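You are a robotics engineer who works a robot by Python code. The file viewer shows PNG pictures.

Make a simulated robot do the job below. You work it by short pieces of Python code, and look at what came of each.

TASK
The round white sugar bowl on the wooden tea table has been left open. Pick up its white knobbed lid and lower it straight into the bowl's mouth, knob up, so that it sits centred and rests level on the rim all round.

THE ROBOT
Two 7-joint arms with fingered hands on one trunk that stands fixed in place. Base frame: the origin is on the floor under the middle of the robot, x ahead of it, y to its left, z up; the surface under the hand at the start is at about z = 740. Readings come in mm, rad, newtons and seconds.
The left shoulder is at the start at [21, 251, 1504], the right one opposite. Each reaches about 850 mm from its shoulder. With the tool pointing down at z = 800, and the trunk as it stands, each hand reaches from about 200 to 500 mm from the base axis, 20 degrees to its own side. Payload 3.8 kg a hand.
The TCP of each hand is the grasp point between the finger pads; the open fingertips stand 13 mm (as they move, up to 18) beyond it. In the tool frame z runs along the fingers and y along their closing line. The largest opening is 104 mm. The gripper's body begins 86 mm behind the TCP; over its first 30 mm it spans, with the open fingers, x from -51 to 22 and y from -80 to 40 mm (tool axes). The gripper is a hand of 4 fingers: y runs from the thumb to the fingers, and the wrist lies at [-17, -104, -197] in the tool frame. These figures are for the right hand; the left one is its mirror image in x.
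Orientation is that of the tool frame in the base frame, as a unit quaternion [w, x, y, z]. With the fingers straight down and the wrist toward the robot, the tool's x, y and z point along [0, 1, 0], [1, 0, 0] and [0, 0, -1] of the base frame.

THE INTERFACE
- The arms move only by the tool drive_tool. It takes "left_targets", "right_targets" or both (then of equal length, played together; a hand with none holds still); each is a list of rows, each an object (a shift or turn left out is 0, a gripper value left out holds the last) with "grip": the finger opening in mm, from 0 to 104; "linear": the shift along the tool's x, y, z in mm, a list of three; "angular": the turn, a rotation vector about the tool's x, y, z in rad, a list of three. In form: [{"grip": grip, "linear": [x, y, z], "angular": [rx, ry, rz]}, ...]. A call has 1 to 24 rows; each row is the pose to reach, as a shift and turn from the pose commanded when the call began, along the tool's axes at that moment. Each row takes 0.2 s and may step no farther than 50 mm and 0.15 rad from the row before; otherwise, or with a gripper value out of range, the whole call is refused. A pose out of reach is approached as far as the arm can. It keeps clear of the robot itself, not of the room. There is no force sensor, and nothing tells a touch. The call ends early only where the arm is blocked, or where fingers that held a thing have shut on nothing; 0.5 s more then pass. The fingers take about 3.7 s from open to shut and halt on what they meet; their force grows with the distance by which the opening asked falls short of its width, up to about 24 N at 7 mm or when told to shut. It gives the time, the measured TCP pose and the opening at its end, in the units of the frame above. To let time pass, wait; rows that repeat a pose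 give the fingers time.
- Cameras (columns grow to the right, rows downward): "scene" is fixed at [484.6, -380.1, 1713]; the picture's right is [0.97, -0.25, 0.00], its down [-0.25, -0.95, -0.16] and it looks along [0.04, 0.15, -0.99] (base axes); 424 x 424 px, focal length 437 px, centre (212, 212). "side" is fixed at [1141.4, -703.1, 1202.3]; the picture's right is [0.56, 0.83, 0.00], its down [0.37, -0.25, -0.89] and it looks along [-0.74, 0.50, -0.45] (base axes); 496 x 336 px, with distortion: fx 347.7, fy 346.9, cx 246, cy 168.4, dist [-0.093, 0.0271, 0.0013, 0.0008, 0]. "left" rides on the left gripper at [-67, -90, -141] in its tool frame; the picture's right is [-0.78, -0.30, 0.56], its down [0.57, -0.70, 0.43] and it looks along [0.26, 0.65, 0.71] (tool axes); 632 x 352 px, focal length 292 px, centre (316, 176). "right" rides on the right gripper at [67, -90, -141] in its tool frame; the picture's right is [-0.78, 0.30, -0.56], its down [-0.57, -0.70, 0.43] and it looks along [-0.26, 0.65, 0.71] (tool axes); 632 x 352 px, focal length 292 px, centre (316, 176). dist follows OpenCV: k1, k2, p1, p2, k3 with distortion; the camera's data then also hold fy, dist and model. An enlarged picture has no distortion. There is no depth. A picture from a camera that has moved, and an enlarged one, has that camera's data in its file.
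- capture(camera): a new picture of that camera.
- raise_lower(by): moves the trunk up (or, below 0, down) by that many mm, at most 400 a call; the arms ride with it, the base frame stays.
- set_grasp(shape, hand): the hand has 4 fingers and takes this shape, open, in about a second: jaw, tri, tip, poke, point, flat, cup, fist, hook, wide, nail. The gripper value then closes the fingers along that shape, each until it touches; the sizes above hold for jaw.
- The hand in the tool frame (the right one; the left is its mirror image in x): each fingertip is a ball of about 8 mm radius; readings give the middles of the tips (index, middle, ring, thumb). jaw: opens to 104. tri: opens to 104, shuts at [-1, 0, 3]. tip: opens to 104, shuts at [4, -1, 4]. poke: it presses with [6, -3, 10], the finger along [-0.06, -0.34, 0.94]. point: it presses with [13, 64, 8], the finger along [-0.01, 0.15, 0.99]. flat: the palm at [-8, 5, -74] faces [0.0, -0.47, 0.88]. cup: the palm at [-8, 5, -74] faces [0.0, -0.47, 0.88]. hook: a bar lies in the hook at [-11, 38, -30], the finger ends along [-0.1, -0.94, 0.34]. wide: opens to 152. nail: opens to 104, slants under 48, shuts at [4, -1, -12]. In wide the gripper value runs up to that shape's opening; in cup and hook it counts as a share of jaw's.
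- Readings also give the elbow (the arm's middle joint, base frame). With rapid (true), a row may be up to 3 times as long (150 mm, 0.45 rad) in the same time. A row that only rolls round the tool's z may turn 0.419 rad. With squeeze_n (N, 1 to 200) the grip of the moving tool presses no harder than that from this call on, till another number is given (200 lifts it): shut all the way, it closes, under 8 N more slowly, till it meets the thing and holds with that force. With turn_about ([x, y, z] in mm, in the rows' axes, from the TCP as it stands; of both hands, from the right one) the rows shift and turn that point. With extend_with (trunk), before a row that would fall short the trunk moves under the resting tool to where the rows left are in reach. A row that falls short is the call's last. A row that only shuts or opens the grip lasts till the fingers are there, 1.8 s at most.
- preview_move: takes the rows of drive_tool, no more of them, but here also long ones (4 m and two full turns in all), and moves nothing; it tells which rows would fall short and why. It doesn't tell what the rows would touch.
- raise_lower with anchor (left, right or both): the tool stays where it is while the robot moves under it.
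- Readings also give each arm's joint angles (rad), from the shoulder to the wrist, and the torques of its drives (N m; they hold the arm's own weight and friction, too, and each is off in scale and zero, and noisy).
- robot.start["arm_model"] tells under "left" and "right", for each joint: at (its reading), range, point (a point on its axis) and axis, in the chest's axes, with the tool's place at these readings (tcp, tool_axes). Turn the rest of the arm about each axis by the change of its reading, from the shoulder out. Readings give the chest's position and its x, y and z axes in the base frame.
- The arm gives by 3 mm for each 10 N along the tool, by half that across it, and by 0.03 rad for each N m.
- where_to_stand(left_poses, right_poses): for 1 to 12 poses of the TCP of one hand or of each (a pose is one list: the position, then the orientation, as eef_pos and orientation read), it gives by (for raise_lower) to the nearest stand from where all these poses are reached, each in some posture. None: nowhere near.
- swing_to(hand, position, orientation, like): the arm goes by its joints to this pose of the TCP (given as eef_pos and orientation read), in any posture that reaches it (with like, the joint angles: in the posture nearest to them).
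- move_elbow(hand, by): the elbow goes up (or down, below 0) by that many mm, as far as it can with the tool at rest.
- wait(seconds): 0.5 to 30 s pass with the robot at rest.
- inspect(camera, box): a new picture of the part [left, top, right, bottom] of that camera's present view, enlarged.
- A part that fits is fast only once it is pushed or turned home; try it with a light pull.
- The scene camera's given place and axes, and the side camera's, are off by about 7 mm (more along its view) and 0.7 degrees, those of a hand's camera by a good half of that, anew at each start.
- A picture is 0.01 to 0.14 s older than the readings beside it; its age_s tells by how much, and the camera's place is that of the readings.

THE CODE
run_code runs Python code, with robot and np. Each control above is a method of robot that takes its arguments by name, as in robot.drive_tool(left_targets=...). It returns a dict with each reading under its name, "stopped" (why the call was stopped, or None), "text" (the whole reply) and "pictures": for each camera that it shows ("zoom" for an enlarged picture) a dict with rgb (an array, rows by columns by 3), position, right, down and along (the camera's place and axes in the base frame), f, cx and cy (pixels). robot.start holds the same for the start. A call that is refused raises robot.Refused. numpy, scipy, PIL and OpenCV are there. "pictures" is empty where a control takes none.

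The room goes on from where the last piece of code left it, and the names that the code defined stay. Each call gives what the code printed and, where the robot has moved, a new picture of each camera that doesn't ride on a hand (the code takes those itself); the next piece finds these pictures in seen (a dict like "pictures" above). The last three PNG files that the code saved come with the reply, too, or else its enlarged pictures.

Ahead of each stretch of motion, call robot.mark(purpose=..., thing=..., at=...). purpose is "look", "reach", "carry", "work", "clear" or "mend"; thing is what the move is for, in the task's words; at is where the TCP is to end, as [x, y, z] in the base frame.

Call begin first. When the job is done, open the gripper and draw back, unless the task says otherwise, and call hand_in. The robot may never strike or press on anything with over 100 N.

Request:
begin()

```text
The code runs in /workdir/runs/start0.
time_s: 0.0
left_eef_pos: [295.2, -46.7, 1048.9]
left_orientation: [-0.002, 0.706, 0.708, 0.0]
left_gripper_width: 103.5
left_shape: jaw
left_fingertips: [[-12.5, 58.7, 3.0], [11.0, 59.4, 4.6], [35.2, 59.4, 0.4], [-0.1, -60.6, 1.0]]
left_joint angles: [0.4, 0.133, -1.396, 1.869, -0.223, -1.693, 1.365]
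left_joint torques: [8.1, -2.7, 3.0, 5.36, -0.63, 0.19, 0.04]
left_elbow: [150.4, 266.6, 1207.1]
right_eef_pos: [307.8, -340.4, 991.5]
right_orientation: [0.0, 0.706, 0.708, 0.0]
right_gripper_width: 104.0
right_shape: jaw
right_fingertips: [[11.8, 59.4, 3.0], [-11.1, 60.9, 4.4], [-35.2, 58.7, 0.3], [0.3, -59.6, 0.6]]
right_joint angles: [-0.48, 0.672, -0.124, 2.026, 0.213, -0.813, 0.517]
right_joint torques: [1.96, 5.4, 4.06, 6.71, -0.17, 0.7, -0.07]
right_elbow: [-72.1, -448.5, 1263.0]
trunk travel left (down, up): [-654.0, 102.0]
chest position: [2.3, -1.8, 1502.3]
chest axes: [[1.0, 0.0004, -0.0034], [-0.0004, 1.0, 0.0011], [0.0034, -0.0011, 1.0]]
at 0 s; pictures: scene, side
```

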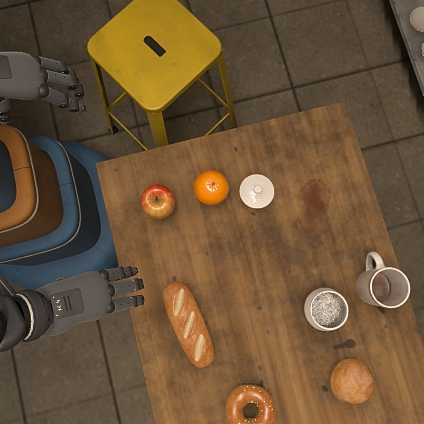

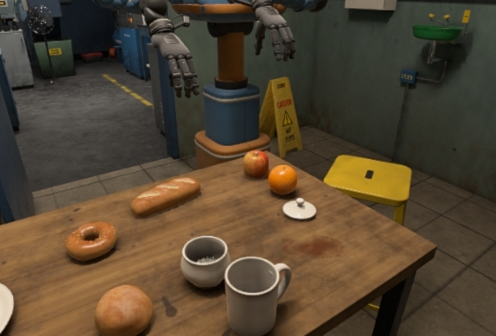

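```python
from PIL import Image
import cv2, json
print(robot.start.keys())
print(robot.start['arm_model'])
for k,p in robot.start['pictures'].items():
    print(k,{a:b for a,b in p.items() if a!='rgb'})
Z={}
def zoom(cam,box,name):
    r=robot.inspect(camera=cam,box=box)
    p=r['pictures']['zoom']; Z[name]=p
    print(name,p['rgb'].shape,{a:b for a,b in p.items() if a!='rgb'})
    Image.fromarray(p['rgb']).save(name+'.png')
    return p
zoom('scene',[227,161,287,221],'sc_lid')
zoom('side',[269,185,329,235],'si_lid')
zoom('scene',[291,275,361,345],'sc_bowl')
```

```text
dict_keys(['stopped', 'text', 'time_s', 'left_eef_pos', 'left_orientation', 'left_gripper_width', 'left_shape', 'left_fingertips', 'left_joint angles', 'left_joint torques', 'left_elbow', 'right_eef_pos', 'right_orientation', 'right_gripper_width', 'right_shape', 'right_fingertips', 'right_joint angles', 'right_joint torques', 'right_elbow', 'trunk travel left (down, up)', 'chest position', 'chest axes', 'pictures', 'arm_model'])
{'left': {'at': [0.4002, 0.13265, -1.39557, 1.86977, -0.2227, -1.69332, 1.36537], 'range': [[-1.15192, 2.96706], [-0.40143, 2.56563], [-2.56563, 2.56563], [0.03491, 2.51327], [-2.86234, 2.86234], [-2.00713, 2.00713], [-3.00197, 3.00197]], 'point': [[18.2, 183.3, 0.6], [18.2, 252.4, 0.5], [55.7, 265.0, -87.7], [149.3, 265.8, -295.2], [170.5, 168.5, -300.4], [188.3, -28.1, -255.8], [221.5, -28.1, -299.6]], 'axis': [[0.0, -1.0, 0.0011], [0.9205, 0.0004, 0.3907], [-0.3873, -0.1312, 0.9126], [-0.8974, -0.1733, -0.4058], [-0.0879, 0.9714, -0.2205], [-0.7798, -0.2048, -0.5916], [-0.6045, 0.0004, 0.7966]], 'slides': [False, False, False, False, False, False, False], 'tcp': [293.4, -45.0, -452.0], 'tool_axes': [[-0.0005, 1.0, -0.0009], [1.0, 0.0005, 0.0034], [0.0034, -0.0009, -1.0]]}, 'right':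 {'at': [-0.47909, 0.67178, -0.12427, 2.0265, 0.21328, -0.81367, 0.51732], 'range': [[-1.15192, 2.96706], [-0.40143, 2.56563], [-2.56563, 2.56563], [0.03491, 2.51327], [-2.86234, 2.86234], [-2.00713, 2.00713], [-3.00197, 3.00197]], 'point': [[18.2, -179.9, 1.0], [18.2, -248.9, 1.1], [-16.6, -309.2, -66.0], [-72.8, -447.0, -238.3], [16.0, -427.9, -279.3], [201.7, -354.9, -312.9], [235.0, -354.9, -356.7]], 'axis': [[0.0, -1.0, 0.0011], [-0.888, 0.0005, 0.4599], [-0.36, -0.6232, -0.6943], [0.3941, -0.7761, 0.4923], [0.9178, 0.3608, -0.1659], [0.3955, -0.868, 0.3002], [0.6044, -0.0001, -0.7967]], 'slides': [False, False, False, False, False, False, False], 'tcp': [306.8, -338.2, -509.1], 'tool_axes': [[-0.0017, 1.0, -0.0015], [1.0, 0.0017, 0.0032], [0.0032, -0.0015, -1.0]]}}
scene {'position': array([ 484.6, -380.1, 1713. ]), 'right': array([ 0.9673, -0.2536,  0.    ]), 'down': array([-0.2504, -0.955 , -0.1589]), 'along': array([ 0.0403,  0.1537, -0.9873]), 'f': 436.9, 'cx': 212.0, 'cy': 212.0, 'age_s': 0.029}
right {'position': array([ 218.6, -273.5, 1132.6]), 'right': array([ 0.2988, -0.7757,  0.5559]), 'down': array([-0.7012, -0.5736, -0.4236]), 'along': array([ 0.6474, -0.2632, -0.7153]), 'f': 291.7, 'cx': 316.0, 'cy': 176.0, 'age_s': 0.052}
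left {'position': array([ 205.9, -114.5, 1191.2]), 'right': array([-0.2962, -0.7752, -0.5579]), 'down': array([-0.7023,  0.5727, -0.4228]), 'along': array([ 0.6473,  0.2666, -0.7141]), 'f': 291.7, 'cx': 316.0, 'cy': 176.0, 'age_s': 0.038}
side {'position': array([1141.4, -703.1, 1202.3]), 'right': array([0.5606, 0.8281, 0.    ]), 'down': array([ 0.371 , -0.2512, -0.894 ]), 'along': array([-0.7403,  0.5011, -0.4481]), 'f': 347.7, 'cx': 246.0, 'cy': 168.4, 'fy': 346.9, 'dist': array([-0.093 ,  0.0271,  0.0013,  0.0008,  0.    ]), 'model': 'radial', 'age_s': 0.034}
sc_lid (424, 424, 3) {'position': array([ 484.6, -380.1, 1713. ]), 'right': array([ 0.9673, -0.2536,  0.    ]), 'down': array([-0.2504, -0.955 , -0.1589]), 'along': array([ 0.0403,  0.1537, -0.9873]), 'f': 3087.4, 'cx': -106.0, 'cy': 360.4, 'age_s': 0.029}
si_lid (331, 496, 3) {'position': array([1141.4, -703.1, 1202.3]), 'right': array([0.5606, 0.8281, 0.    ]), 'down': array([ 0.371 , -0.2512, -0.894 ]), 'along': array([-0.7403,  0.5011, -0.4481]), 'f': 2273.1, 'cx': -100.7, 'cy': -108.8, 'age_s': 0.034}
sc_bowl (424, 424, 3) {'position': array([ 484.6, -380.1, 1713. ]), 'right': array([ 0.9673, -0.2536,  0.    ]), 'down': array([-0.2504, -0.955 , -0.1589]), 'along': array([ 0.0403,  0.1537, -0.9873]), 'f': 2646.4, 'cx': -478.5, 'cy': -381.6, 'age_s': 0.029}
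at 0 s; pictures: sc_lid.png, si_lid.png, sc_bowl.png
```

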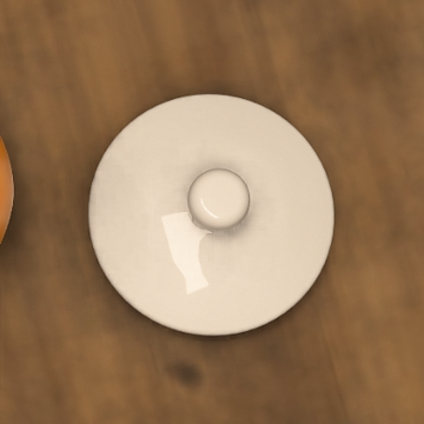

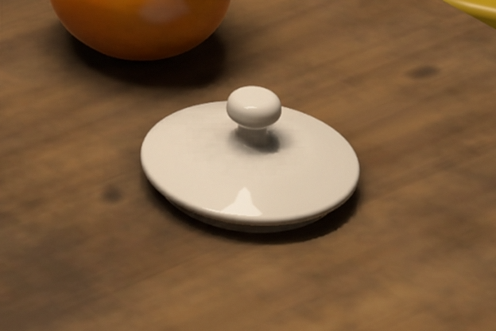

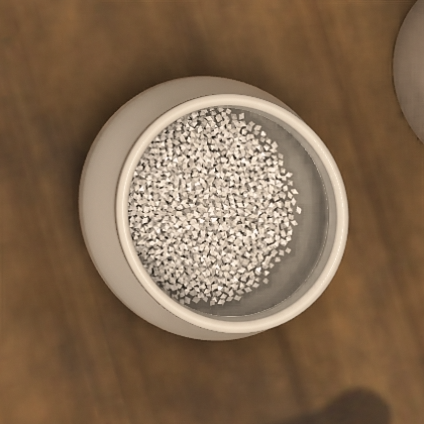

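```python
zoom('side',[165,225,250,295],'si_bowl')
def cap(cam,name):
    r=robot.capture(camera=cam)
    p=r['pictures'][cam]; Z[name]=p
    print(name,p['rgb'].shape,{a:b for a,b in p.items() if a!='rgb'})
    Image.fromarray(p['rgb']).save(name+'.png')
    return p
cap('right','r0'); cap('left','l0')
```

```text
si_bowl (331, 496, 3) {'position': array([1141.4, -703.1, 1202.3]), 'right': array([0.5606, 0.8281, 0.    ]), 'down': array([ 0.371 , -0.2512, -0.894 ]), 'along': array([-0.7403,  0.5011, -0.4481]), 'f': 1595.0, 'cx': 427.8, 'cy': -260.9, 'age_s': 0.034}
r0 (352, 632, 3) {'position': array([ 218.6, -273.5, 1132.6]), 'right': array([ 0.2988, -0.7757,  0.5559]), 'down': array([-0.7012, -0.5736, -0.4236]), 'along': array([ 0.6474, -0.2632, -0.7153]), 'f': 291.7, 'cx': 316.0, 'cy': 176.0, 'age_s': 0.052}
l0 (352, 632, 3) {'position': array([ 205.9, -114.5, 1191.2]), 'right': array([-0.2962, -0.7752, -0.5579]), 'down': array([-0.7023,  0.5727, -0.4228]), 'along': array([ 0.6473,  0.2666, -0.7141]), 'f': 291.7, 'cx': 316.0, 'cy': 176.0, 'age_s': 0.038}
at 0 s; pictures: si_bowl.png, r0.png, l0.png
```

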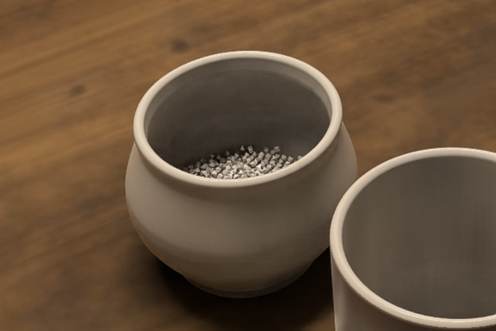

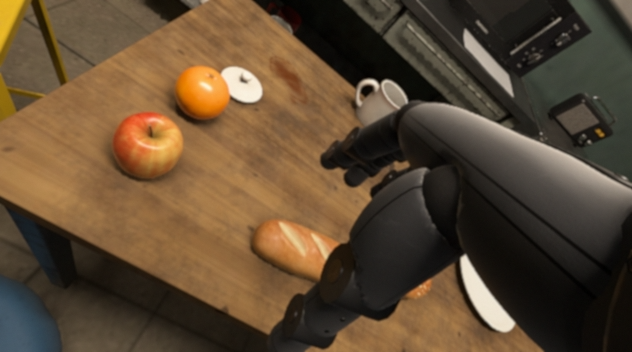

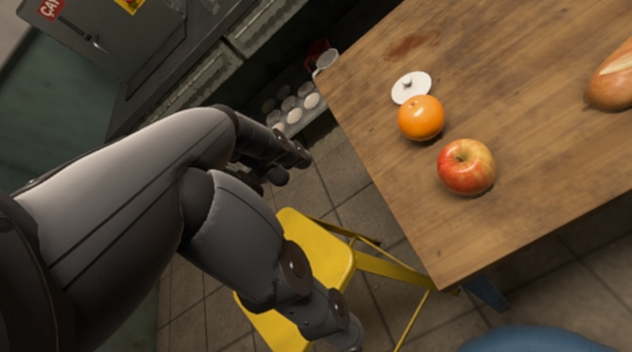

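```python
zoom('right',[200,55,290,115],'r_lid')
zoom('left',[366,58,456,118],'l_lid')
def ray(p,u,v):
    d=p['along']+p['right']*(u-p['cx'])/p['f']+p['down']*(v-p['cy'])/p.get('fy',p['f'])
    return np.array(p['position'],float),d/np.linalg.norm(d)
def tri(rs):
    A=np.zeros((3,3));b=np.zeros(3)
    for o,d in rs:
        M=np.eye(3)-np.outer(d,d);A+=M;b+=M@o
    x=np.linalg.solve(A,b)
    return x,[np.round((np.eye(3)-np.outer(d,d))@(x-o),1) for o,d in rs]
def proj(p,X):
    d=np.array(X)-p['position']
    z=d@p['along']
    return np.stack([p['cx']+p['f']*(d@p['right'])/z,p['cy']+p.get('fy',p['f'])*(d@p['down'])/z],-1)
def onz(p,u,v,z):
    o,d=ray(p,u,v);return o+d*(z-o[2])/d[2]
print(tri([ray(Z['sc_lid'],219,199),ray(Z['si_lid'],254,107)]))
print(tri([ray(Z['sc_lid'],211.5,215),ray(Z['si_lid'],250,162)]))
print(tri([ray(Z['sc_bowl'],232,213),ray(Z['si_bowl'],238,119)]))
```

```text
r_lid (352, 632, 3) {'position': array([ 218.6, -273.5, 1132.6]), 'right': array([ 0.2988, -0.7757,  0.5559]), 'down': array([-0.7012, -0.5736, -0.4236]), 'along': array([ 0.6474, -0.2632, -0.7153]), 'f': 1711.2, 'cx': 732.5, 'cy': 709.9, 'age_s': 0.052}
l_lid (352, 632, 3) {'position': array([ 205.9, -114.5, 1191.2]), 'right': array([-0.2962, -0.7752, -0.5579]), 'down': array([-0.7023,  0.5727, -0.4228]), 'along': array([ 0.6473,  0.2666, -0.7141]), 'f': 1711.2, 'cx': -241.3, 'cy': 692.3, 'age_s': 0.038}
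(array([ 635.48144448, -207.94533604,  766.02404133]), [array([0.7, 1. , 0.3]), array([-0.7, -1. , -0.3])])
(array([ 635.56353163, -207.99491545,  742.50993666]), [array([0.8, 1.1, 0.3]), array([-0.8, -1.1, -0.3])])
(array([ 702.67170679, -494.6642732 ,  799.03823215]), [array([ 0.3,  0.6, -0. ]), array([-0.3, -0.6,  0. ])])
at 0 s; pictures: r_lid.png, l_lid.png
```

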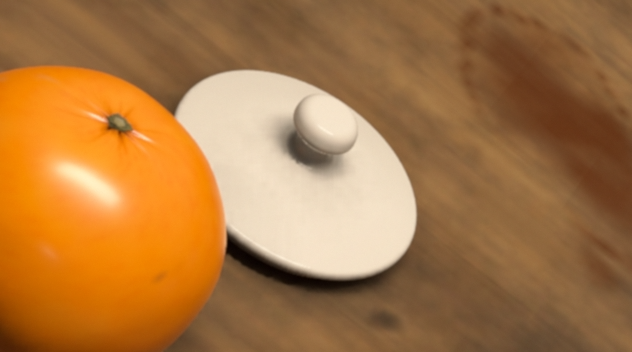

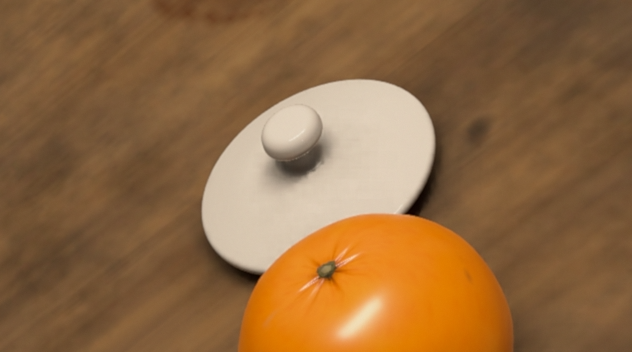

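```python
print(tri([ray(Z['sc_lid'],219,199),ray(Z['si_lid'],254,107),ray(Z['r_lid'],325.5,124.5),ray(Z['l_lid'],292,132.5)]))
print(tri([ray(Z['r_lid'],325.5,124.5),ray(Z['l_lid'],292,132.5)]))
print('spot',tri([ray(Z['sc_lid'],186,374),ray(Z['si_lid'],112,194),ray(Z['r_lid'],384,319),ray(Z['l_lid'],478,129)]))
from scipy.spatial.transform import Rotation as Rot
def quat(R):
    q=Rot.from_matrix(R).as_quat();return [q[3],q[0],q[1],q[2]]
def mat(q): return Rot.from_quat([q[1],q[2],q[3],q[0]]).as_matrix()
R0=np.array([[0,1,0],[1,0,0],[0,0,-1.]]).T
def Rz(a): return Rot.from_euler('z',a,degrees=True).as_matrix()
for yaw in [-45,-20,0,20,45,70,90]:
    R=Rz(yaw)@R0
    ps=[[635,-208,766]+quat(R),[635,-208,870]+quat(R),[703,-495,825]+quat(R),[703,-495,870]+quat(R)]
    try: print(yaw,robot.where_to_stand(right_poses=[[float(x) for x in p] for p in ps])['text'])
    except Exception as e: print(yaw,e)
```

```text
(array([ 638.812162  , -209.45811866,  771.04714927]), [array([4.7, 0.3, 0.8]), array([-0.7,  0.8,  1.8]), array([-0.2,  3.5,  0.3]), array([-3.8, -4.6, -3. ])])
(array([ 665.86710807, -209.56103282,  749.64216949]), [array([ 1. , -0.3,  1.2]), array([-1. ,  0.3, -1.2])])
spot (array([ 618.65637411, -256.2941843 ,  740.54262615]), [array([5.3, 0.2, 0.7]), array([-0.8,  1.1,  2. ]), array([-0.1,  3.4,  0. ]), array([-4.5, -4.7, -2.7])])
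-45 by: -600.0
-20 by: -600.0
0 by: -600.0
20 by: -600.0
45 by: None
70 by: None
90 by: None
at 0 s; pictures: scene, side
```

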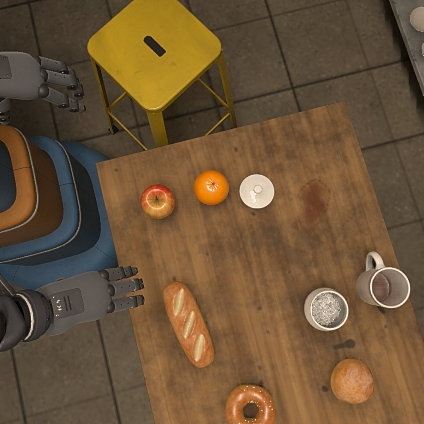

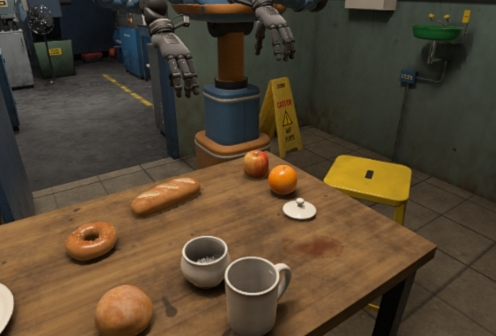

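```python
def Rt(yaw,tx=0,ty=0):
    return Rz(yaw)@R0@Rot.from_euler('y',ty,degrees=True).as_matrix()@Rot.from_euler('x',tx,degrees=True).as_matrix()
def wts(ps):
    try:
        r=robot.where_to_stand(right_poses=[[float(x) for x in list(p)+quat(R)] for p,R in ps]); return r.get('by')
    except Exception as e: return str(e)
print(Rt(0,-20)[:,2],Rt(90,0,-20)[:,2])
for yaw,tx,ty in [(0,0,0),(-20,0,0),(0,-10,0),(-20,-10,0),(-20,-20,0),(-20,-30,0),(30,0,-20),(30,0,-30),(45,0,-30),(60,0,-30),(45,0,-45),(70,0,-45),(20,0,-20),(10,0,-15)]:
    R=Rt(yaw,tx,ty)
    print((yaw,tx,ty),np.round(R@np.array([-17,-104,-197])),'lid',wts([([637,-208,768],R)]),'bowl',wts([([703,-495,825],R),([703,-495,865],R)]))
for uv in [(97,163),(344,102),(155,424)]: print(onz(robot.start['pictures']['scene'],*uv,738))
```

```text
[ 0.34202014  0.         -0.93969262] [ 3.42020143e-01 -7.59437276e-17 -9.39692621e-01]
(0, 0, 0) [-104.  -17.  197.] lid -400.0 bowl -600.0
(-20, 0, 0) [-104.   20.  197.] lid -400.0 bowl -600.0
(0, -10, 0) [-137.  -17.  176.] lid -400.0 bowl -600.0
(-20, -10, 0) [-134.   31.  176.] lid -400.0 bowl -500.0
(-20, -20, 0) [-161.   40.  150.] lid -400.0 bowl -500.0
(-20, -30, 0) [-183.   49.  119.] lid -400.0 bowl -400.0
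(30, 0, -20) [-116.   -7.  191.] lid -400.0 bowl -600.0
(30, 0, -30) [-132.   21.  179.] lid -400.0 bowl -600.0
(45, 0, -30) [-133.  -14.  179.] lid -400.0 bowl -600.0
(60, 0, -30) [-125.  -48.  179.] lid -400.0 bowl -600.0
(45, 0, -45) [-164.   16.  151.] lid -400.0 bowl -500.0
(70, 0, -45) [-155.  -54.  151.] lid -400.0 bowl -600.0
(20, 0, -20) [-115.   13.  191.] lid -400.0 bowl -600.0
(10, 0, -15) [-108.   16.  195.] lid -400.0 bowl -600.0
[297.31184191 -50.67552488 738.        ]
[891.76369457 -53.28868918 738.        ]
[ 294.61885447 -633.48121869  738.        ]
at 0 s; pictures: scene, side
```

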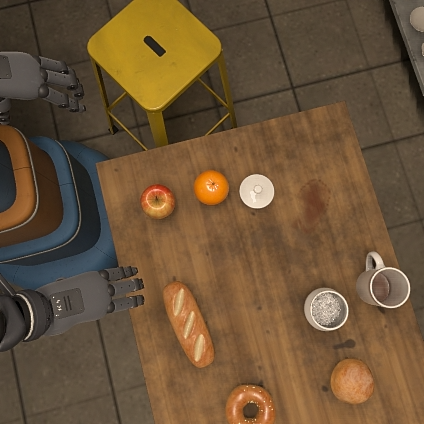

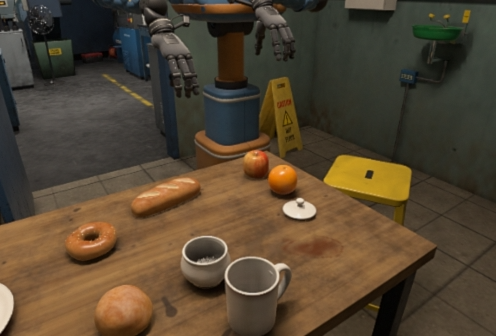

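```python
import time
t=time.time()
for z in [770,900,1100]:
    print(z,[(x,wts([([x,-234,z],R0)])) for x in range(500,901,40)],time.time()-t)
S=robot.start
def rows_to(p0,Rr0,poses,grips=None):
    rows=[]
    for i,(p,R) in enumerate(poses):
        r={'linear':[float(v) for v in Rr0.T@(np.array(p,float)-p0)],'angular':[float(v) for v in Rot.from_matrix(Rr0.T@R).as_rotvec()]}
        if grips is not None and grips[i] is not None: r['grip']=float(grips[i])
        rows.append(r)
    return rows
p0=np.array(S['right_eef_pos']);Rr0=mat(S['right_orientation'])
print(robot.preview_move(right_targets=rows_to(p0,Rr0,[([703,-495,840],Rt(-20))]))['text'])
print(robot.preview_move(right_targets=rows_to(p0,Rr0,[([637,-208,768],Rt(0))]))['text'])
```

```text
770 [(500, -200.0), (540, -300.0), (580, -300.0), (620, -400.0), (660, -400.0), (700, -500.0), (740, -600.0), (780, -600.0), (820, -600.0), (860, -600.0), (900, None)] 0.8009450435638428
900 [(500, -100.0), (540, -200.0), (580, -200.0), (620, -300.0), (660, -400.0), (700, -500.0), (740, -600.0), (780, -600.0), (820, -600.0), (860, None), (900, None)] 1.5725488662719727
1100 [(500, 0.0), (540, 0.0), (580, 0.0), (620, -100.0), (660, -300.0), (700, -300.0), (740, -300.0), (780, None), (820, None), (860, None), (900, None)] 2.3625521659851074
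right hand would fall short: row 1 (row 1: the arm is stretched; short by 166.0 mm and 0.122 rad; the last pose is in reach with the trunk moved by -400.0 mm; with extend_with the robot looks for a place from which the rows are in reach)
right fingertips at the last pose, as now bent (base frame): [[762.0, -503.0, 839.0], [755.0, -525.0, 838.0], [746.0, -548.0, 842.0], [646.0, -474.0, 841.0]]
right hand would fall short: row 1 (row 1: the arm is stretched; short by 131.0 mm and 0.0 rad; the last pose is in reach with the trunk moved by -250.0 mm; with extend_with the robot looks for a place from which the rows are in reach)
right fingertips at the last pose, as now bent (base frame): [[696.0, -195.0, 766.0], [697.0, -218.0, 765.0], [696.0, -242.0, 769.0], [577.0, -207.0, 768.0]]
at 0 s; pictures: scene, side
```

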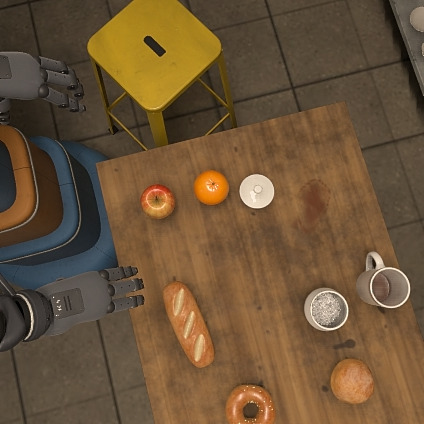

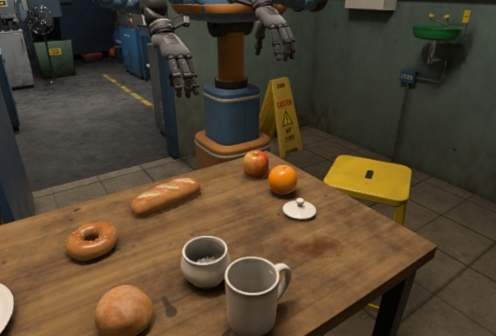

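```python
import re
def pv(p,R):
    t=robot.preview_move(right_targets=rows_to(p0,Rr0,[(p,R)]))['text']
    m=re.search(r'trunk moved by (-?[\d.]+)',t)
    return float(m.group(1)) if m else ('ok' if 'fall short' not in t else 'no')
for z in [650,770,860,1000]:
    out=[];last=None
    for x in range(560,921,10):
        v=pv([x,-234,z],R0)
        if v!=last: out.append((x,v)); last=v
    print(z,out)
AM=S['arm_model']
def fk(side,q):
    m=AM[side];T=np.eye(4);pts=[]
    for i in range(7):
        a=np.array(m['axis'][i]);a/=np.linalg.norm(a);p=np.array(m['point'][i])
        pts.append(T[:3,:3]@p+T[:3,3])
        R=Rot.from_rotvec(a*(q[i]-m['at'][i])).as_matrix()
        Ti=np.eye(4);Ti[:3,:3]=R;Ti[:3,3]=p-R@p;T=T@Ti
    return T[:3,:3]@np.array(m['tcp'])+T[:3,3],T[:3,:3]@np.array(m['tool_axes']).T,np.array(pts)
for e in [0.035,0.2,0.3,0.5,0.7,1.0,2.0,2.5]:
    q=list(AM['right']['at']);q[3]=e;pts=fk('right',q)[2];print(e,np.linalg.norm(pts[5]-pts[1]))
```

```text
650 [(560, -250.0), (570, -300.0), (620, -350.0), (670, -400.0), (710, -450.0), (750, -500.0), (790, -550.0), (830, -600.0), (860, -650.0), (880, -600.0), (900, -650.0)]
770 [(560, -150.0), (570, -200.0), (620, -250.0), (660, -300.0), (690, -350.0), (730, -400.0), (760, -450.0), (780, -500.0), (810, -550.0), (830, -600.0), (850, -500.0), (860, -650.0), (870, -550.0), (880, -600.0), (900, -650.0), (920, 'no')]
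860 [(560, 'ok'), (570, -100.0), (600, -150.0), (640, -200.0), (670, -250.0), (700, -300.0), (720, -350.0), (750, -400.0), (770, -450.0), (790, -500.0), (810, -400.0), (820, -450.0), (840, -500.0), (850, -550.0), (870, -600.0), (880, -650.0), (890, 'no')]
1000 [(560, 'ok'), (670, -100.0), (680, -150.0), (700, -200.0), (710, -100.0), (720, -250.0), (730, -150.0), (740, -200.0), (760, -250.0), (770, -300.0), (790, -350.0), (800, -400.0), (810, -450.0), (820, -550.0), (830, 'no')]
0.035 620.8992336626263
0.2 622.7731871351959
0.3 621.8500373388681
0.5 615.3544876934773
0.7 602.7207688954082
1.0 572.5552890646395
2.0 385.3221620429851
2.5 252.74219253589163
at 0 s; pictures: scene, side
```

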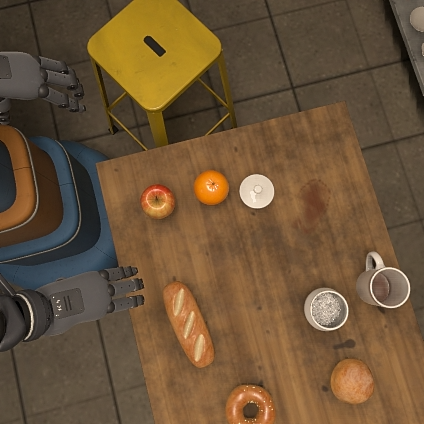

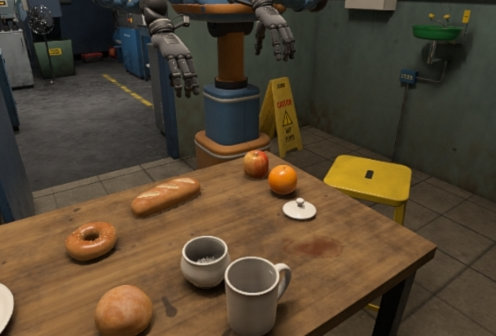

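```python
from scipy.spatial.transform import Slerp
cur={'p':p0.copy(),'R':Rr0.copy()}
LOG=[]
def show(r):
    LOG.append(r)
    for k in ['stopped','time_s','right_eef_pos','right_orientation','right_gripper_width','right_fingertips','right_joint angles','right_joint torques','right_elbow','left_eef_pos','left_elbow','chest position','chest axes']:
        print(k,r.get(k))
def ease(n):
    t=np.arange(1,n+1)/n
    return t*t*(3-2*t)
def drive(poses,grips=None,**kw):
    r=robot.drive_tool(right_targets=rows_to(cur['p'],cur['R'],poses,grips),**kw)
    cur['p']=np.array(poses[-1][0],float);cur['R']=poses[-1][1]
    show(r);return r
def line(p,R,n):
    sl=Slerp([0,1],Rot.from_matrix([cur['R'],R]))
    return [(cur['p']+(np.array(p)-cur['p'])*s,sl(min(s,1)).as_matrix()) for s in ease(n)]
poses=line([595,-222,1020],Rt(10),11)
print(robot.preview_move(right_targets=rows_to(cur['p'],cur['R'],poses))['text'])
robot.mark(purpose='reach',thing='white knobbed lid',at=[637,-208,769])
r=robot.set_grasp(shape='tri',hand='right');print(r['right_fingertips'])
r=drive(poses,list(np.linspace(99,50,11)))
cap('right','r1');
```

```text
every row is in reach
right fingertips at the last pose, as now bent (base frame): [[651.0, -199.0, 1018.0], [656.0, -222.0, 1017.0], [659.0, -246.0, 1021.0], [536.0, -232.0, 1021.0]]
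[[11.8, 59.4, 3.0], [-11.1, 60.9, 4.4], [-30.3, -6.2, -50.7], [0.3, -59.6, 0.6]]
stopped None
time_s 4.3
right_eef_pos [595.7, -219.4, 1022.7]
right_orientation [0.001, 0.646, 0.764, -0.002]
right_gripper_width 49.2
right_fingertips [[9.6, 33.1, 3.6], [-11.3, 32.6, 4.1], [-30.2, -7.3, -54.3], [-0.4, -34.0, 3.3]]
right_joint angles [0.552, 0.286, -0.49, 1.155, 0.368, -0.918, 0.173]
right_joint torques [14.25, 1.33, 3.35, 7.1, -0.08, 0.71, -0.06]
right_elbow [205.6, -327.0, 1252.1]
left_eef_pos [294.9, -46.4, 1048.7]
left_elbow [150.6, 262.6, 1206.5]
chest position [5.3, -1.1, 1503.8]
chest axes [[1.0, 0.0, -0.0045], [0.0, 1.0, 0.0007], [0.0045, -0.0007, 1.0]]
r1 (352, 632, 3) {'position': array([ 497.4, -168.4, 1162.6]), 'right': array([ 0.4209, -0.7139,  0.5597]), 'down': array([-0.5946, -0.683 , -0.4241]), 'along': array([ 0.685 , -0.1543, -0.712 ]), 'f': 291.7, 'cx': 316.0, 'cy': 176.0, 'age_s': 0.039}
at 4 s; pictures: scene, side, r1.png
```

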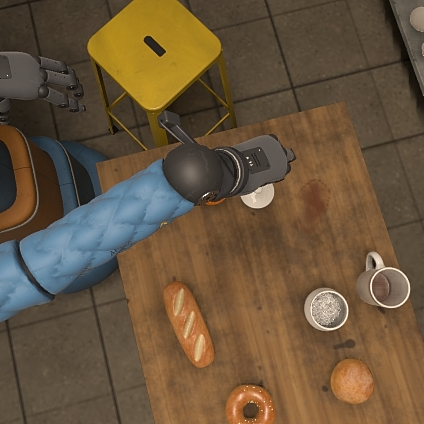

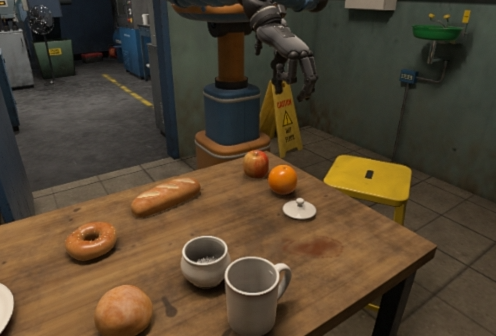

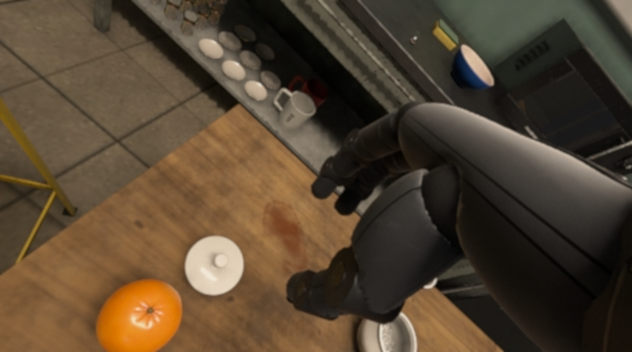

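```python
zoom('right',[150,228,285,303],'r1_lid')
zoom('right',[335,292,443,352],'r1_bowl')
zoom('side',[250,40,340,104],'si_hand1')
```

```text
r1_lid (352, 632, 3) {'position': array([ 497.4, -168.4, 1162.6]), 'right': array([ 0.4209, -0.7139,  0.5597]), 'down': array([-0.5946, -0.683 , -0.4241]), 'along': array([ 0.685 , -0.1543, -0.712 ]), 'f': 1365.5, 'cx': 777.1, 'cy': -243.0, 'age_s': 0.039}
r1_bowl (352, 632, 3) {'position': array([ 497.4, -168.4, 1162.6]), 'right': array([ 0.4209, -0.7139,  0.5597]), 'down': array([-0.5946, -0.683 , -0.4241]), 'along': array([ 0.685 , -0.1543, -0.712 ]), 'f': 1706.9, 'cx': -111.2, 'cy': -677.9, 'age_s': 0.039}
si_hand1 (331, 496, 3) {'position': array([1141.4, -703.1, 1202.3]), 'right': array([0.5606, 0.8281, 0.    ]), 'down': array([ 0.371 , -0.2512, -0.894 ]), 'along': array([-0.7403,  0.5011, -0.4481]), 'f': 1726.4, 'cx': -0.0, 'cy': 652.2, 'age_s': 0.056}
at 4 s; pictures: r1_lid.png, r1_bowl.png, si_hand1.png
```

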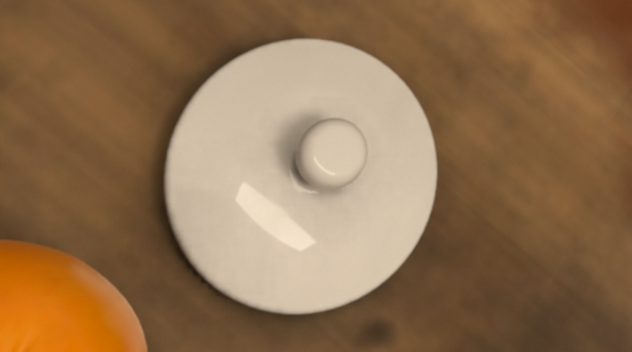

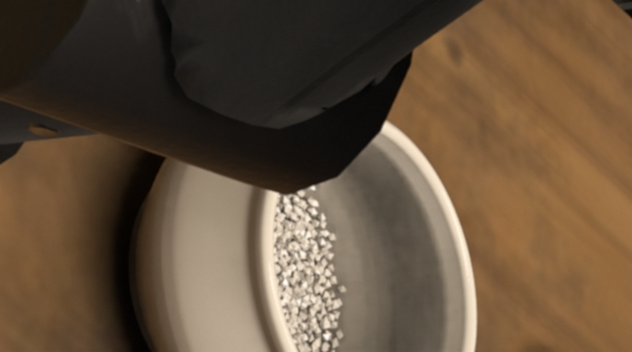

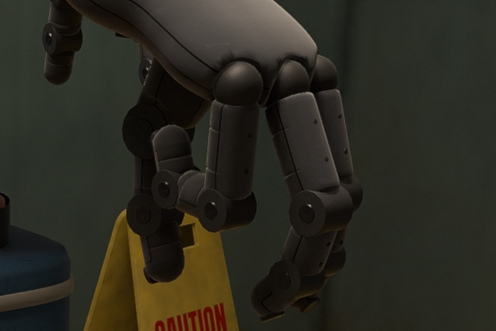

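```python
print(tri([ray(Z['r_lid'],325.5,124.5),ray(Z['r1_lid'],332,153.5)]))
print(tri([ray(Z['si_lid'],254,107),ray(Z['r1_lid'],332,153.5)]))
r=robot.raise_lower(by=-140);show(r)
```

```text
(array([ 642.1398371 , -213.68390466,  768.63387167]), [array([ 0.4, -1.1,  0.3]), array([-0.4,  1.1, -0.3])])
(array([ 642.05703744, -213.86553749,  771.70225451]), [array([-0.5, -0.6, -0.1]), array([0.5, 0.6, 0.1])])
stopped None
time_s 6.6
right_eef_pos [593.3, -220.2, 882.0]
right_orientation [0.002, 0.642, 0.767, -0.002]
right_gripper_width 49.2
right_fingertips [[9.6, 33.1, 3.6], [-11.3, 32.6, 4.1], [-30.2, -7.3, -54.3], [-0.4, -34.0, 3.3]]
right_joint angles [0.515, 0.253, -0.394, 1.208, 0.33, -0.955, 0.103]
right_joint torques [14.75, 0.53, 2.66, 6.95, 0.11, 0.85, -0.16]
right_elbow [201.2, -322.7, 1099.0]
left_eef_pos [295.2, -47.4, 909.9]
left_elbow [152.5, 262.8, 1064.0]
chest position [9.6, -0.8, 1364.3]
chest axes [[0.9998, 0.0, -0.0218], [0.0, 1.0, 0.0007], [0.0218, -0.0007, 0.9998]]
at 7 s; pictures: scene, side
```

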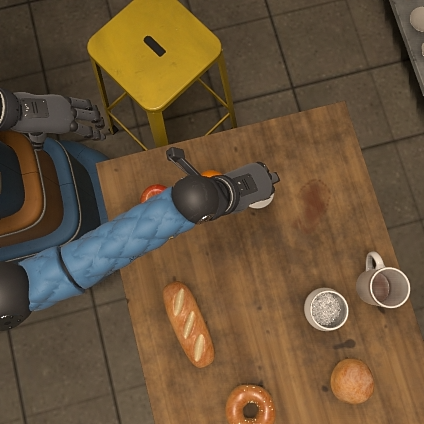

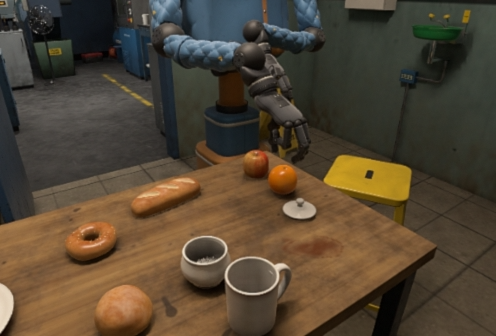

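```python
cap('right','r2')
uv=proj(Z['r2'],[642,-213.7,760]);print(uv)
zoom('right',[int(uv[0]-100),int(uv[1]-56),int(uv[0]+100),int(uv[1]+56)],'r2_lid')
zoom('side',[130,0,340,150],'si_chest')
zoom('scene',[0,60,200,330],'sc_chest')
```

```text
r2 (352, 632, 3) {'position': array([ 494. , -171.5, 1022.2]), 'right': array([ 0.4271, -0.7115,  0.558 ]), 'down': array([-0.5899, -0.6869, -0.4245]), 'along': array([ 0.6853, -0.1479, -0.7131]), 'f': 291.7, 'cx': 316.0, 'cy': 176.0, 'age_s': 0.045}
[263.45816921 228.45706531]
r2_lid (352, 632, 3) {'position': array([ 494. , -171.5, 1022.2]), 'right': array([ 0.4271, -0.7115,  0.558 ]), 'down': array([-0.5899, -0.6869, -0.4245]), 'along': array([ 0.6853, -0.1479, -0.7131]), 'f': 916.7, 'cx': 482.6, 'cy': 12.6, 'age_s': 0.045}
si_chest (331, 496, 3) {'position': array([1141.4, -703.1, 1202.3]), 'right': array([0.5606, 0.8281, 0.    ]), 'down': array([ 0.371 , -0.2512, -0.894 ]), 'along': array([-0.7403,  0.5011, -0.4481]), 'f': 736.1, 'cx': 272.7, 'cy': 369.7, 'age_s': 0.028}
sc_chest (424, 424, 3) {'position': array([ 484.6, -380.1, 1713. ]), 'right': array([ 0.9673, -0.2536,  0.    ]), 'down': array([-0.2504, -0.955 , -0.1589]), 'along': array([ 0.0403,  0.1537, -0.9873]), 'f': 686.1, 'cx': 332.9, 'cy': 238.7, 'age_s': 0.023}
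at 7 s; pictures: r2_lid.png, si_chest.png, sc_chest.png
```

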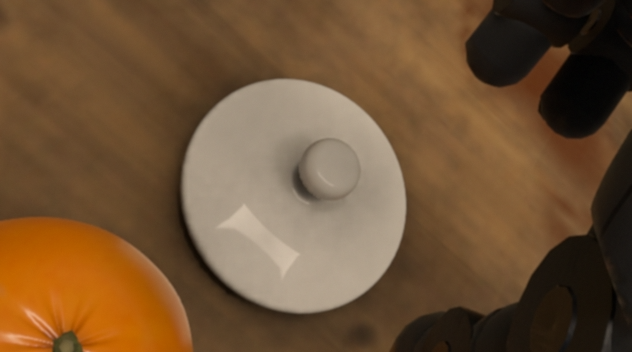

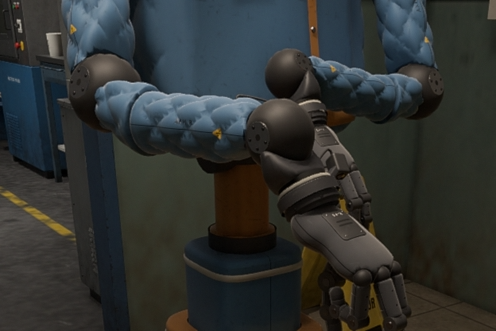

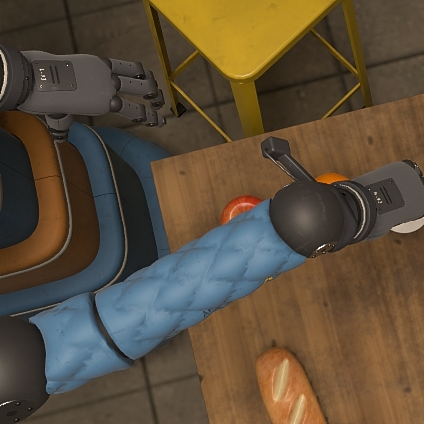

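```python
o,d=ray(Z['si_chest'],314,30);print('chest front',o+d*(0-o[1])/d[1])
sc0=S['pictures']['scene'];si0=S['pictures']['side']
def und(u,v):
    K=np.array([[si0['f'],0,si0['cx']],[0,si0['fy'],si0['cy']],[0,0,1]])
    return cv2.undistortPoints(np.array([[[u,v]]],float),K,si0['dist'],P=K)[0,0]
for n,a,b in [('stool',(155,46),(369,174)),('orange',(211,188),(282.5,180)),('apple',(157.5,202),(256,164)),('mug rim',(390,288),(252,276)),('bun',(352,381),(124,312)),('baguette',(189,325),(166,196))]:
    print(n,tri([ray(sc0,*a),ray(si0,*und(*b))]))
print(tri([ray(Z['r_lid'],325.5,124.5),ray(Z['r1_lid'],332,153.5),ray(Z['r2_lid'],330,169)]))
```

```text
chest front [ 208.79889753    0.         1164.64730881]
stool (array([495.71276241, 255.00226415, 642.99556948]), [array([0.4, 0.5, 0.3]), array([-0.4, -0.5, -0.3])])
orange (array([ 535.33474488, -179.64526209,  769.51939808]), [array([0.7, 1.1, 0.3]), array([-0.7, -1.1, -0.3])])
apple (array([ 413.98379163, -178.83077702,  766.82526573]), [array([1.2, 1.9, 0.3]), array([-1.2, -1.9, -0.3])])
mug rim (array([ 825.5934174 , -479.95923406,  829.04598366]), [array([0.6, 1. , 0.1]), array([-0.6, -1. , -0.1])])
bun (array([ 716.32642792, -651.33588354,  754.2301911 ]), [array([ 0.1,  0.2, -0. ]), array([-0.1, -0.2,  0. ])])
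baguette (array([ 414.61210012, -453.83742731,  753.28409271]), [array([ 0.4,  0.9, -0.1]), array([-0.4, -0.9,  0.1])])
(array([ 642.1368532 , -213.7276067 ,  768.69545251]), [array([ 0.4, -1.1,  0.3]), array([-0.4,  1.1, -0.3]), array([-0. ,  0.1, -0. ])])
at 7 s; pictures: none, as the robot has not moved
```

```python
rowsL=[{'linear':[float(50*s),float(115*s),0.0]} for s in ease(5)]
print(robot.preview_move(left_targets=rowsL)['text'])
robot.mark(purpose='clear',thing='idle left hand, out of the way of the sinking trunk',at=[410,3,910])
r=robot.drive_tool(left_targets=rowsL);print(r['stopped'],r['left_eef_pos'],r['left_elbow'])
if r['stopped'] is None:
    robot.mark(purpose='reach',thing='white knobbed lid',at=[642,-214,770])
    r=robot.raise_lower(by=-290,anchor='both');show(r);print(r['left_joint angles'])
```

```text
every row is in reach
left fingertips at the last pose, as now bent (base frame): [[468.0, -8.0, 908.0], [469.0, 15.0, 907.0], [469.0, 39.0, 911.0], [349.0, 4.0, 910.0]]
None [410.5, 3.7, 909.1] [195.8, 302.3, 1091.7]
stopped None
time_s 11.6
right_eef_pos [594.5, -222.0, 882.2]
right_orientation [0.002, 0.642, 0.767, -0.002]
right_gripper_width 49.2
right_fingertips [[9.6, 33.1, 3.6], [-11.3, 32.6, 4.1], [-30.2, -7.3, -54.3], [-0.4, -34.0, 3.3]]
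right_joint angles [0.611, 0.33, -0.333, 1.655, 0.374, -1.407, 0.187]
right_joint torques [13.72, 0.85, 3.64, 6.29, -0.04, 0.86, -0.12]
right_elbow [230.7, -345.0, 968.9]
left_eef_pos [410.3, 4.6, 908.4]
left_elbow [254.8, 284.8, 970.7]
chest position [33.9, -1.4, 1221.3]
chest axes [[0.9967, 0.0, -0.0814], [0.0, 1.0, 0.0006], [0.0814, -0.0006, 0.9967]]
[0.726, 0.185, -1.112, 2.105, 0.087, -1.939, 1.15]
at 12 s; pictures: scene, side
```

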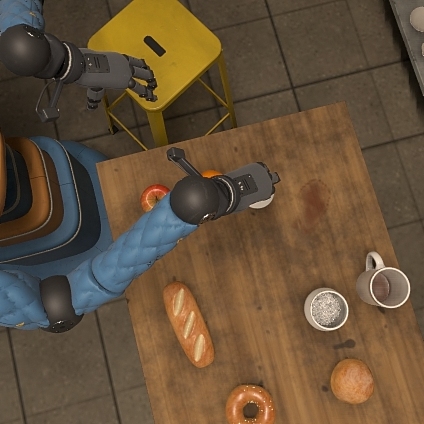

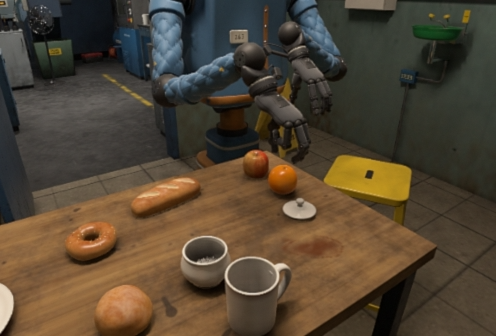

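```python
print(r['text'])
cur['p']=np.array(r['right_eef_pos']);cur['R']=mat(r['right_orientation'])
for p,R in [([642,-214,770],Rt(10)),([709,-500,828],Rt(-20)),([709,-500,860],Rt(-20)),([709,-500,828],Rt(-20,-10))]:
    print(robot.preview_move(right_targets=rows_to(cur['p'],cur['R'],[(p,R)]))['text'])
```

```text
time_s: 11.6
left_eef_pos: [410.3, 4.6, 908.4]
left_orientation: [-0.002, 0.707, 0.708, 0.0]
left_gripper_width: 103.5
left_shape: jaw
left_fingertips: [[-12.5, 58.7, 3.0], [11.0, 59.4, 4.6], [35.2, 59.4, 0.4], [-0.1, -60.6, 1.0]]
left_joint angles: [0.726, 0.185, -1.112, 2.105, 0.087, -1.939, 1.15]
left_joint torques: [11.15, -1.25, 4.1, 3.8, -0.54, 0.44, 0.0]
left_elbow: [254.8, 284.8, 970.7]
left hand out of reach, approached as far as the arm can: row 1
right_eef_pos: [594.5, -222.0, 882.2]
right_orientation: [0.002, 0.642, 0.767, -0.002]
right_gripper_width: 49.2
right_shape: tri
right_fingertips: [[9.6, 33.1, 3.6], [-11.3, 32.6, 4.1], [-30.2, -7.3, -54.3], [-0.4, -34.0, 3.3]]
right_joint angles: [0.611, 0.33, -0.333, 1.655, 0.374, -1.407, 0.187]
right_joint torques: [13.72, 0.85, 3.64, 6.29, -0.04, 0.86, -0.12]
right_elbow: [230.7, -345.0, 968.9]
trunk travel left (down, up): [-370.0, 386.0]
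chest position: [33.9, -1.4, 1221.3]
chest axes: [[0.9967, 0.0, -0.0814], [0.0, 1.0, 0.0006], [0.0814, -0.0006, 0.9967]]
every row is in reach
right fingertips at the last pose, as now bent (base frame): [[673.0, -197.0, 765.0], [677.0, -218.0, 765.0], [641.0, -244.0, 823.0], [609.0, -219.0, 766.0]]
right hand would fall short: row 1 (row 1: the arm is stretched; short by 11.0 mm and 0.017 rad; the last pose is in reach with the trunk moved by -150.0 mm; with extend_with the robot looks for a place from which the rows are in reach)
right fingertips at the last pose, as now bent (base frame): [[743.0, -501.0, 822.0], [736.0, -521.0, 822.0], [692.0, -525.0, 880.0], [677.0, -488.0, 823.0]]
every row is in reach
right fingertips at the last pose, as now bent (base frame): [[743.0, -502.0, 854.0], [736.0, -521.0, 854.0], [692.0, -526.0, 912.0], [677.0, -488.0, 855.0]]
every row is in reach
right fingertips at the last pose, as now bent (base frame): [[743.0, -501.0, 828.0], [736.0, -521.0, 827.0], [683.0, -522.0, 878.0], [678.0, -488.0, 817.0]]
at 12 s; pictures: scene, side
```

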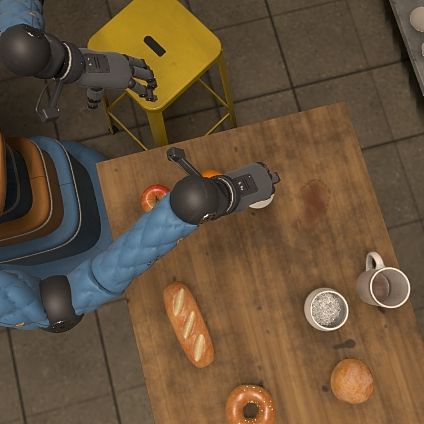

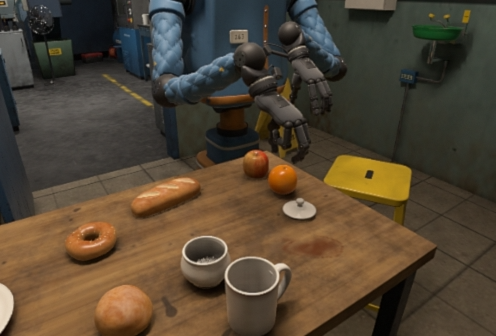

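```python
r=robot.raise_lower(by=-110,anchor='right');show(r);print([l for l in r['text'].split('\n') if 'reach' in l])
cur['p']=np.array(r['right_eef_pos']);cur['R']=mat(r['right_orientation'])
for p,R in [([642,-214,770],Rt(10)),([709,-500,828],Rt(-20)),([725,-505,820],Rt(-20)),([709,-500,828],Rt(-10)),([709,-500,828],Rt(10))]:
    print(robot.preview_move(right_targets=rows_to(cur['p'],cur['R'],[(p,R)]))['text'].split('\n')[0])
cap('right','r3')
uv=proj(Z['r3'],[642,-213.7,760]);print(uv)
zoom('right',[int(uv[0]-100),int(uv[1]-56),int(uv[0]+100),int(uv[1]+56)],'r3_lid')
print(proj(Z['r3_lid'],[642.1,-213.7,768.7]))
```

```text
stopped None
time_s 13.9
right_eef_pos [594.4, -221.7, 882.1]
right_orientation [0.002, 0.642, 0.767, -0.002]
right_gripper_width 49.3
right_fingertips [[9.6, 33.1, 3.6], [-11.3, 32.6, 4.1], [-30.2, -7.3, -54.3], [-0.4, -34.0, 3.3]]
right_joint angles [0.822, 0.347, -0.279, 1.894, 0.445, -1.758, 0.248]
right_joint torques [13.69, 0.95, 3.52, 5.22, -0.14, 0.84, -0.15]
right_elbow [290.6, -351.5, 883.4]
left_eef_pos [409.6, 5.1, 798.9]
left_elbow [188.9, 222.1, 802.3]
chest position [65.7, -0.4, 1109.1]
chest axes [[0.986, 0.0001, -0.1667], [0.0, 1.0, 0.0007], [0.1667, -0.0007, 0.986]]
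[]
every row is in reach
every row is in reach
every row is in reach
every row is in reach
every row is in reach
r3 (352, 632, 3) {'position': array([ 495.2, -171.7, 1024.8]), 'right': array([ 0.4284, -0.7102,  0.5587]), 'down': array([-0.5896, -0.6882, -0.4229]), 'along': array([ 0.6848, -0.1482, -0.7135]), 'f': 291.7, 'cx': 316.0, 'cy': 176.0, 'age_s': 0.049}
[261.51857727 229.60224204]
r3_lid (352, 632, 3) {'position': array([ 495.2, -171.7, 1024.8]), 'right': array([ 0.4284, -0.7102,  0.5587]), 'down': array([-0.5896, -0.6882, -0.4229]), 'along': array([ 0.6848, -0.1482, -0.7135]), 'f': 916.7, 'cx': 488.9, 'cy': 9.4, 'age_s': 0.049}
[329.58033746 169.58757868]
at 14 s; pictures: scene, side, r3.png, r3_lid.png
```

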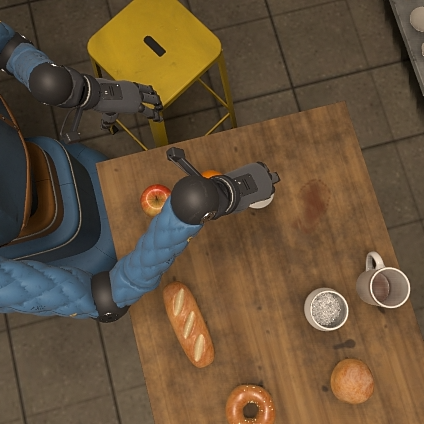

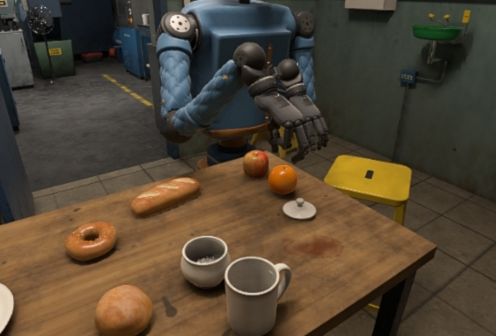

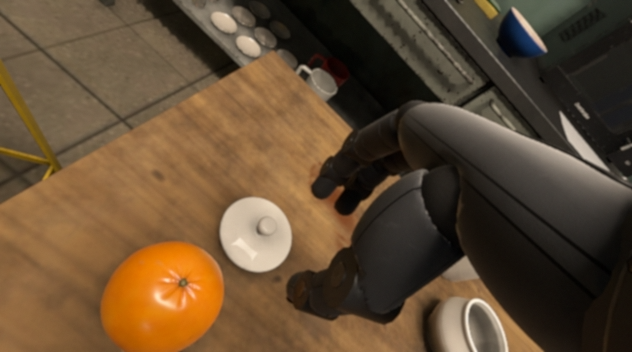

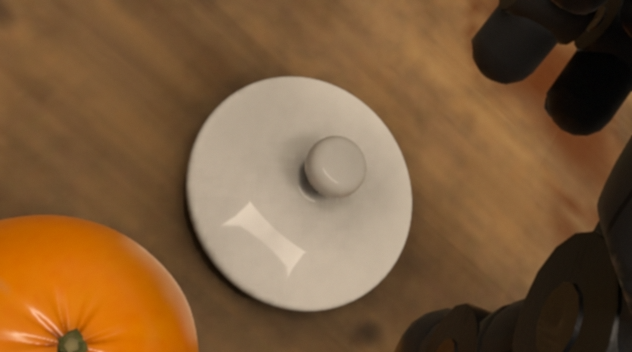

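```python
def mark_pts(name,pts,out=None,rad=None):
    im=Z[name]['rgb'].copy()
    im=(255*(im/255.)**0.6).astype(np.uint8)
    im=cv2.resize(im,None,fx=2,fy=2,interpolation=cv2.INTER_CUBIC)
    for i,X in enumerate(pts):
        u=proj(Z[name],X)*2
        z=(np.array(X)-Z[name]['position'])@Z[name]['along']
        cv2.circle(im,(int(u[0]),int(u[1])),2,(255,0,0),-1)
        if rad: cv2.circle(im,(int(u[0]),int(u[1])),int(2*rad*Z[name]['f']/z),(0,255,0),1)
    Image.fromarray(im).save((out or name)+'.png')
def tips(r):
    return [np.array(r['right_eef_pos'])+mat(r['right_orientation'])@np.array(t) for t in r['right_fingertips']]
r3=r
zoom('right',[410,288,524,352],'r3_bowl')
zoom('side',[258,122,324,166],'si_hand3')
mark_pts('si_hand3',tips(r),rad=8)
zoom('right',[190,160,470,320],'r3_tips')
mark_pts('r3_tips',tips(r),rad=8)
```

```text
r3_bowl (352, 632, 3) {'position': array([ 495.2, -171.7, 1024.8]), 'right': array([ 0.4284, -0.7102,  0.5587]), 'down': array([-0.5896, -0.6882, -0.4229]), 'along': array([ 0.6848, -0.1482, -0.7135]), 'f': 1604.2, 'cx': -514.5, 'cy': -616.0, 'age_s': 0.049}
si_hand3 (331, 496, 3) {'position': array([1141.4, -703.1, 1202.3]), 'right': array([0.5606, 0.8281, 0.    ]), 'down': array([ 0.371 , -0.2512, -0.894 ]), 'along': array([-0.7403,  0.5011, -0.4481]), 'f': 2589.5, 'cx': -88.9, 'cy': 348.7, 'age_s': 0.032}
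r3_tips (352, 632, 3) {'position': array([ 495.2, -171.7, 1024.8]), 'right': array([ 0.4284, -0.7102,  0.5587]), 'down': array([-0.5896, -0.6882, -0.4229]), 'along': array([ 0.6848, -0.1482, -0.7135]), 'f': 641.7, 'cx': 285.2, 'cy': 35.2, 'age_s': 0.049}
at 14 s; pictures: r3_bowl.png, si_hand3.png, r3_tips.png
```

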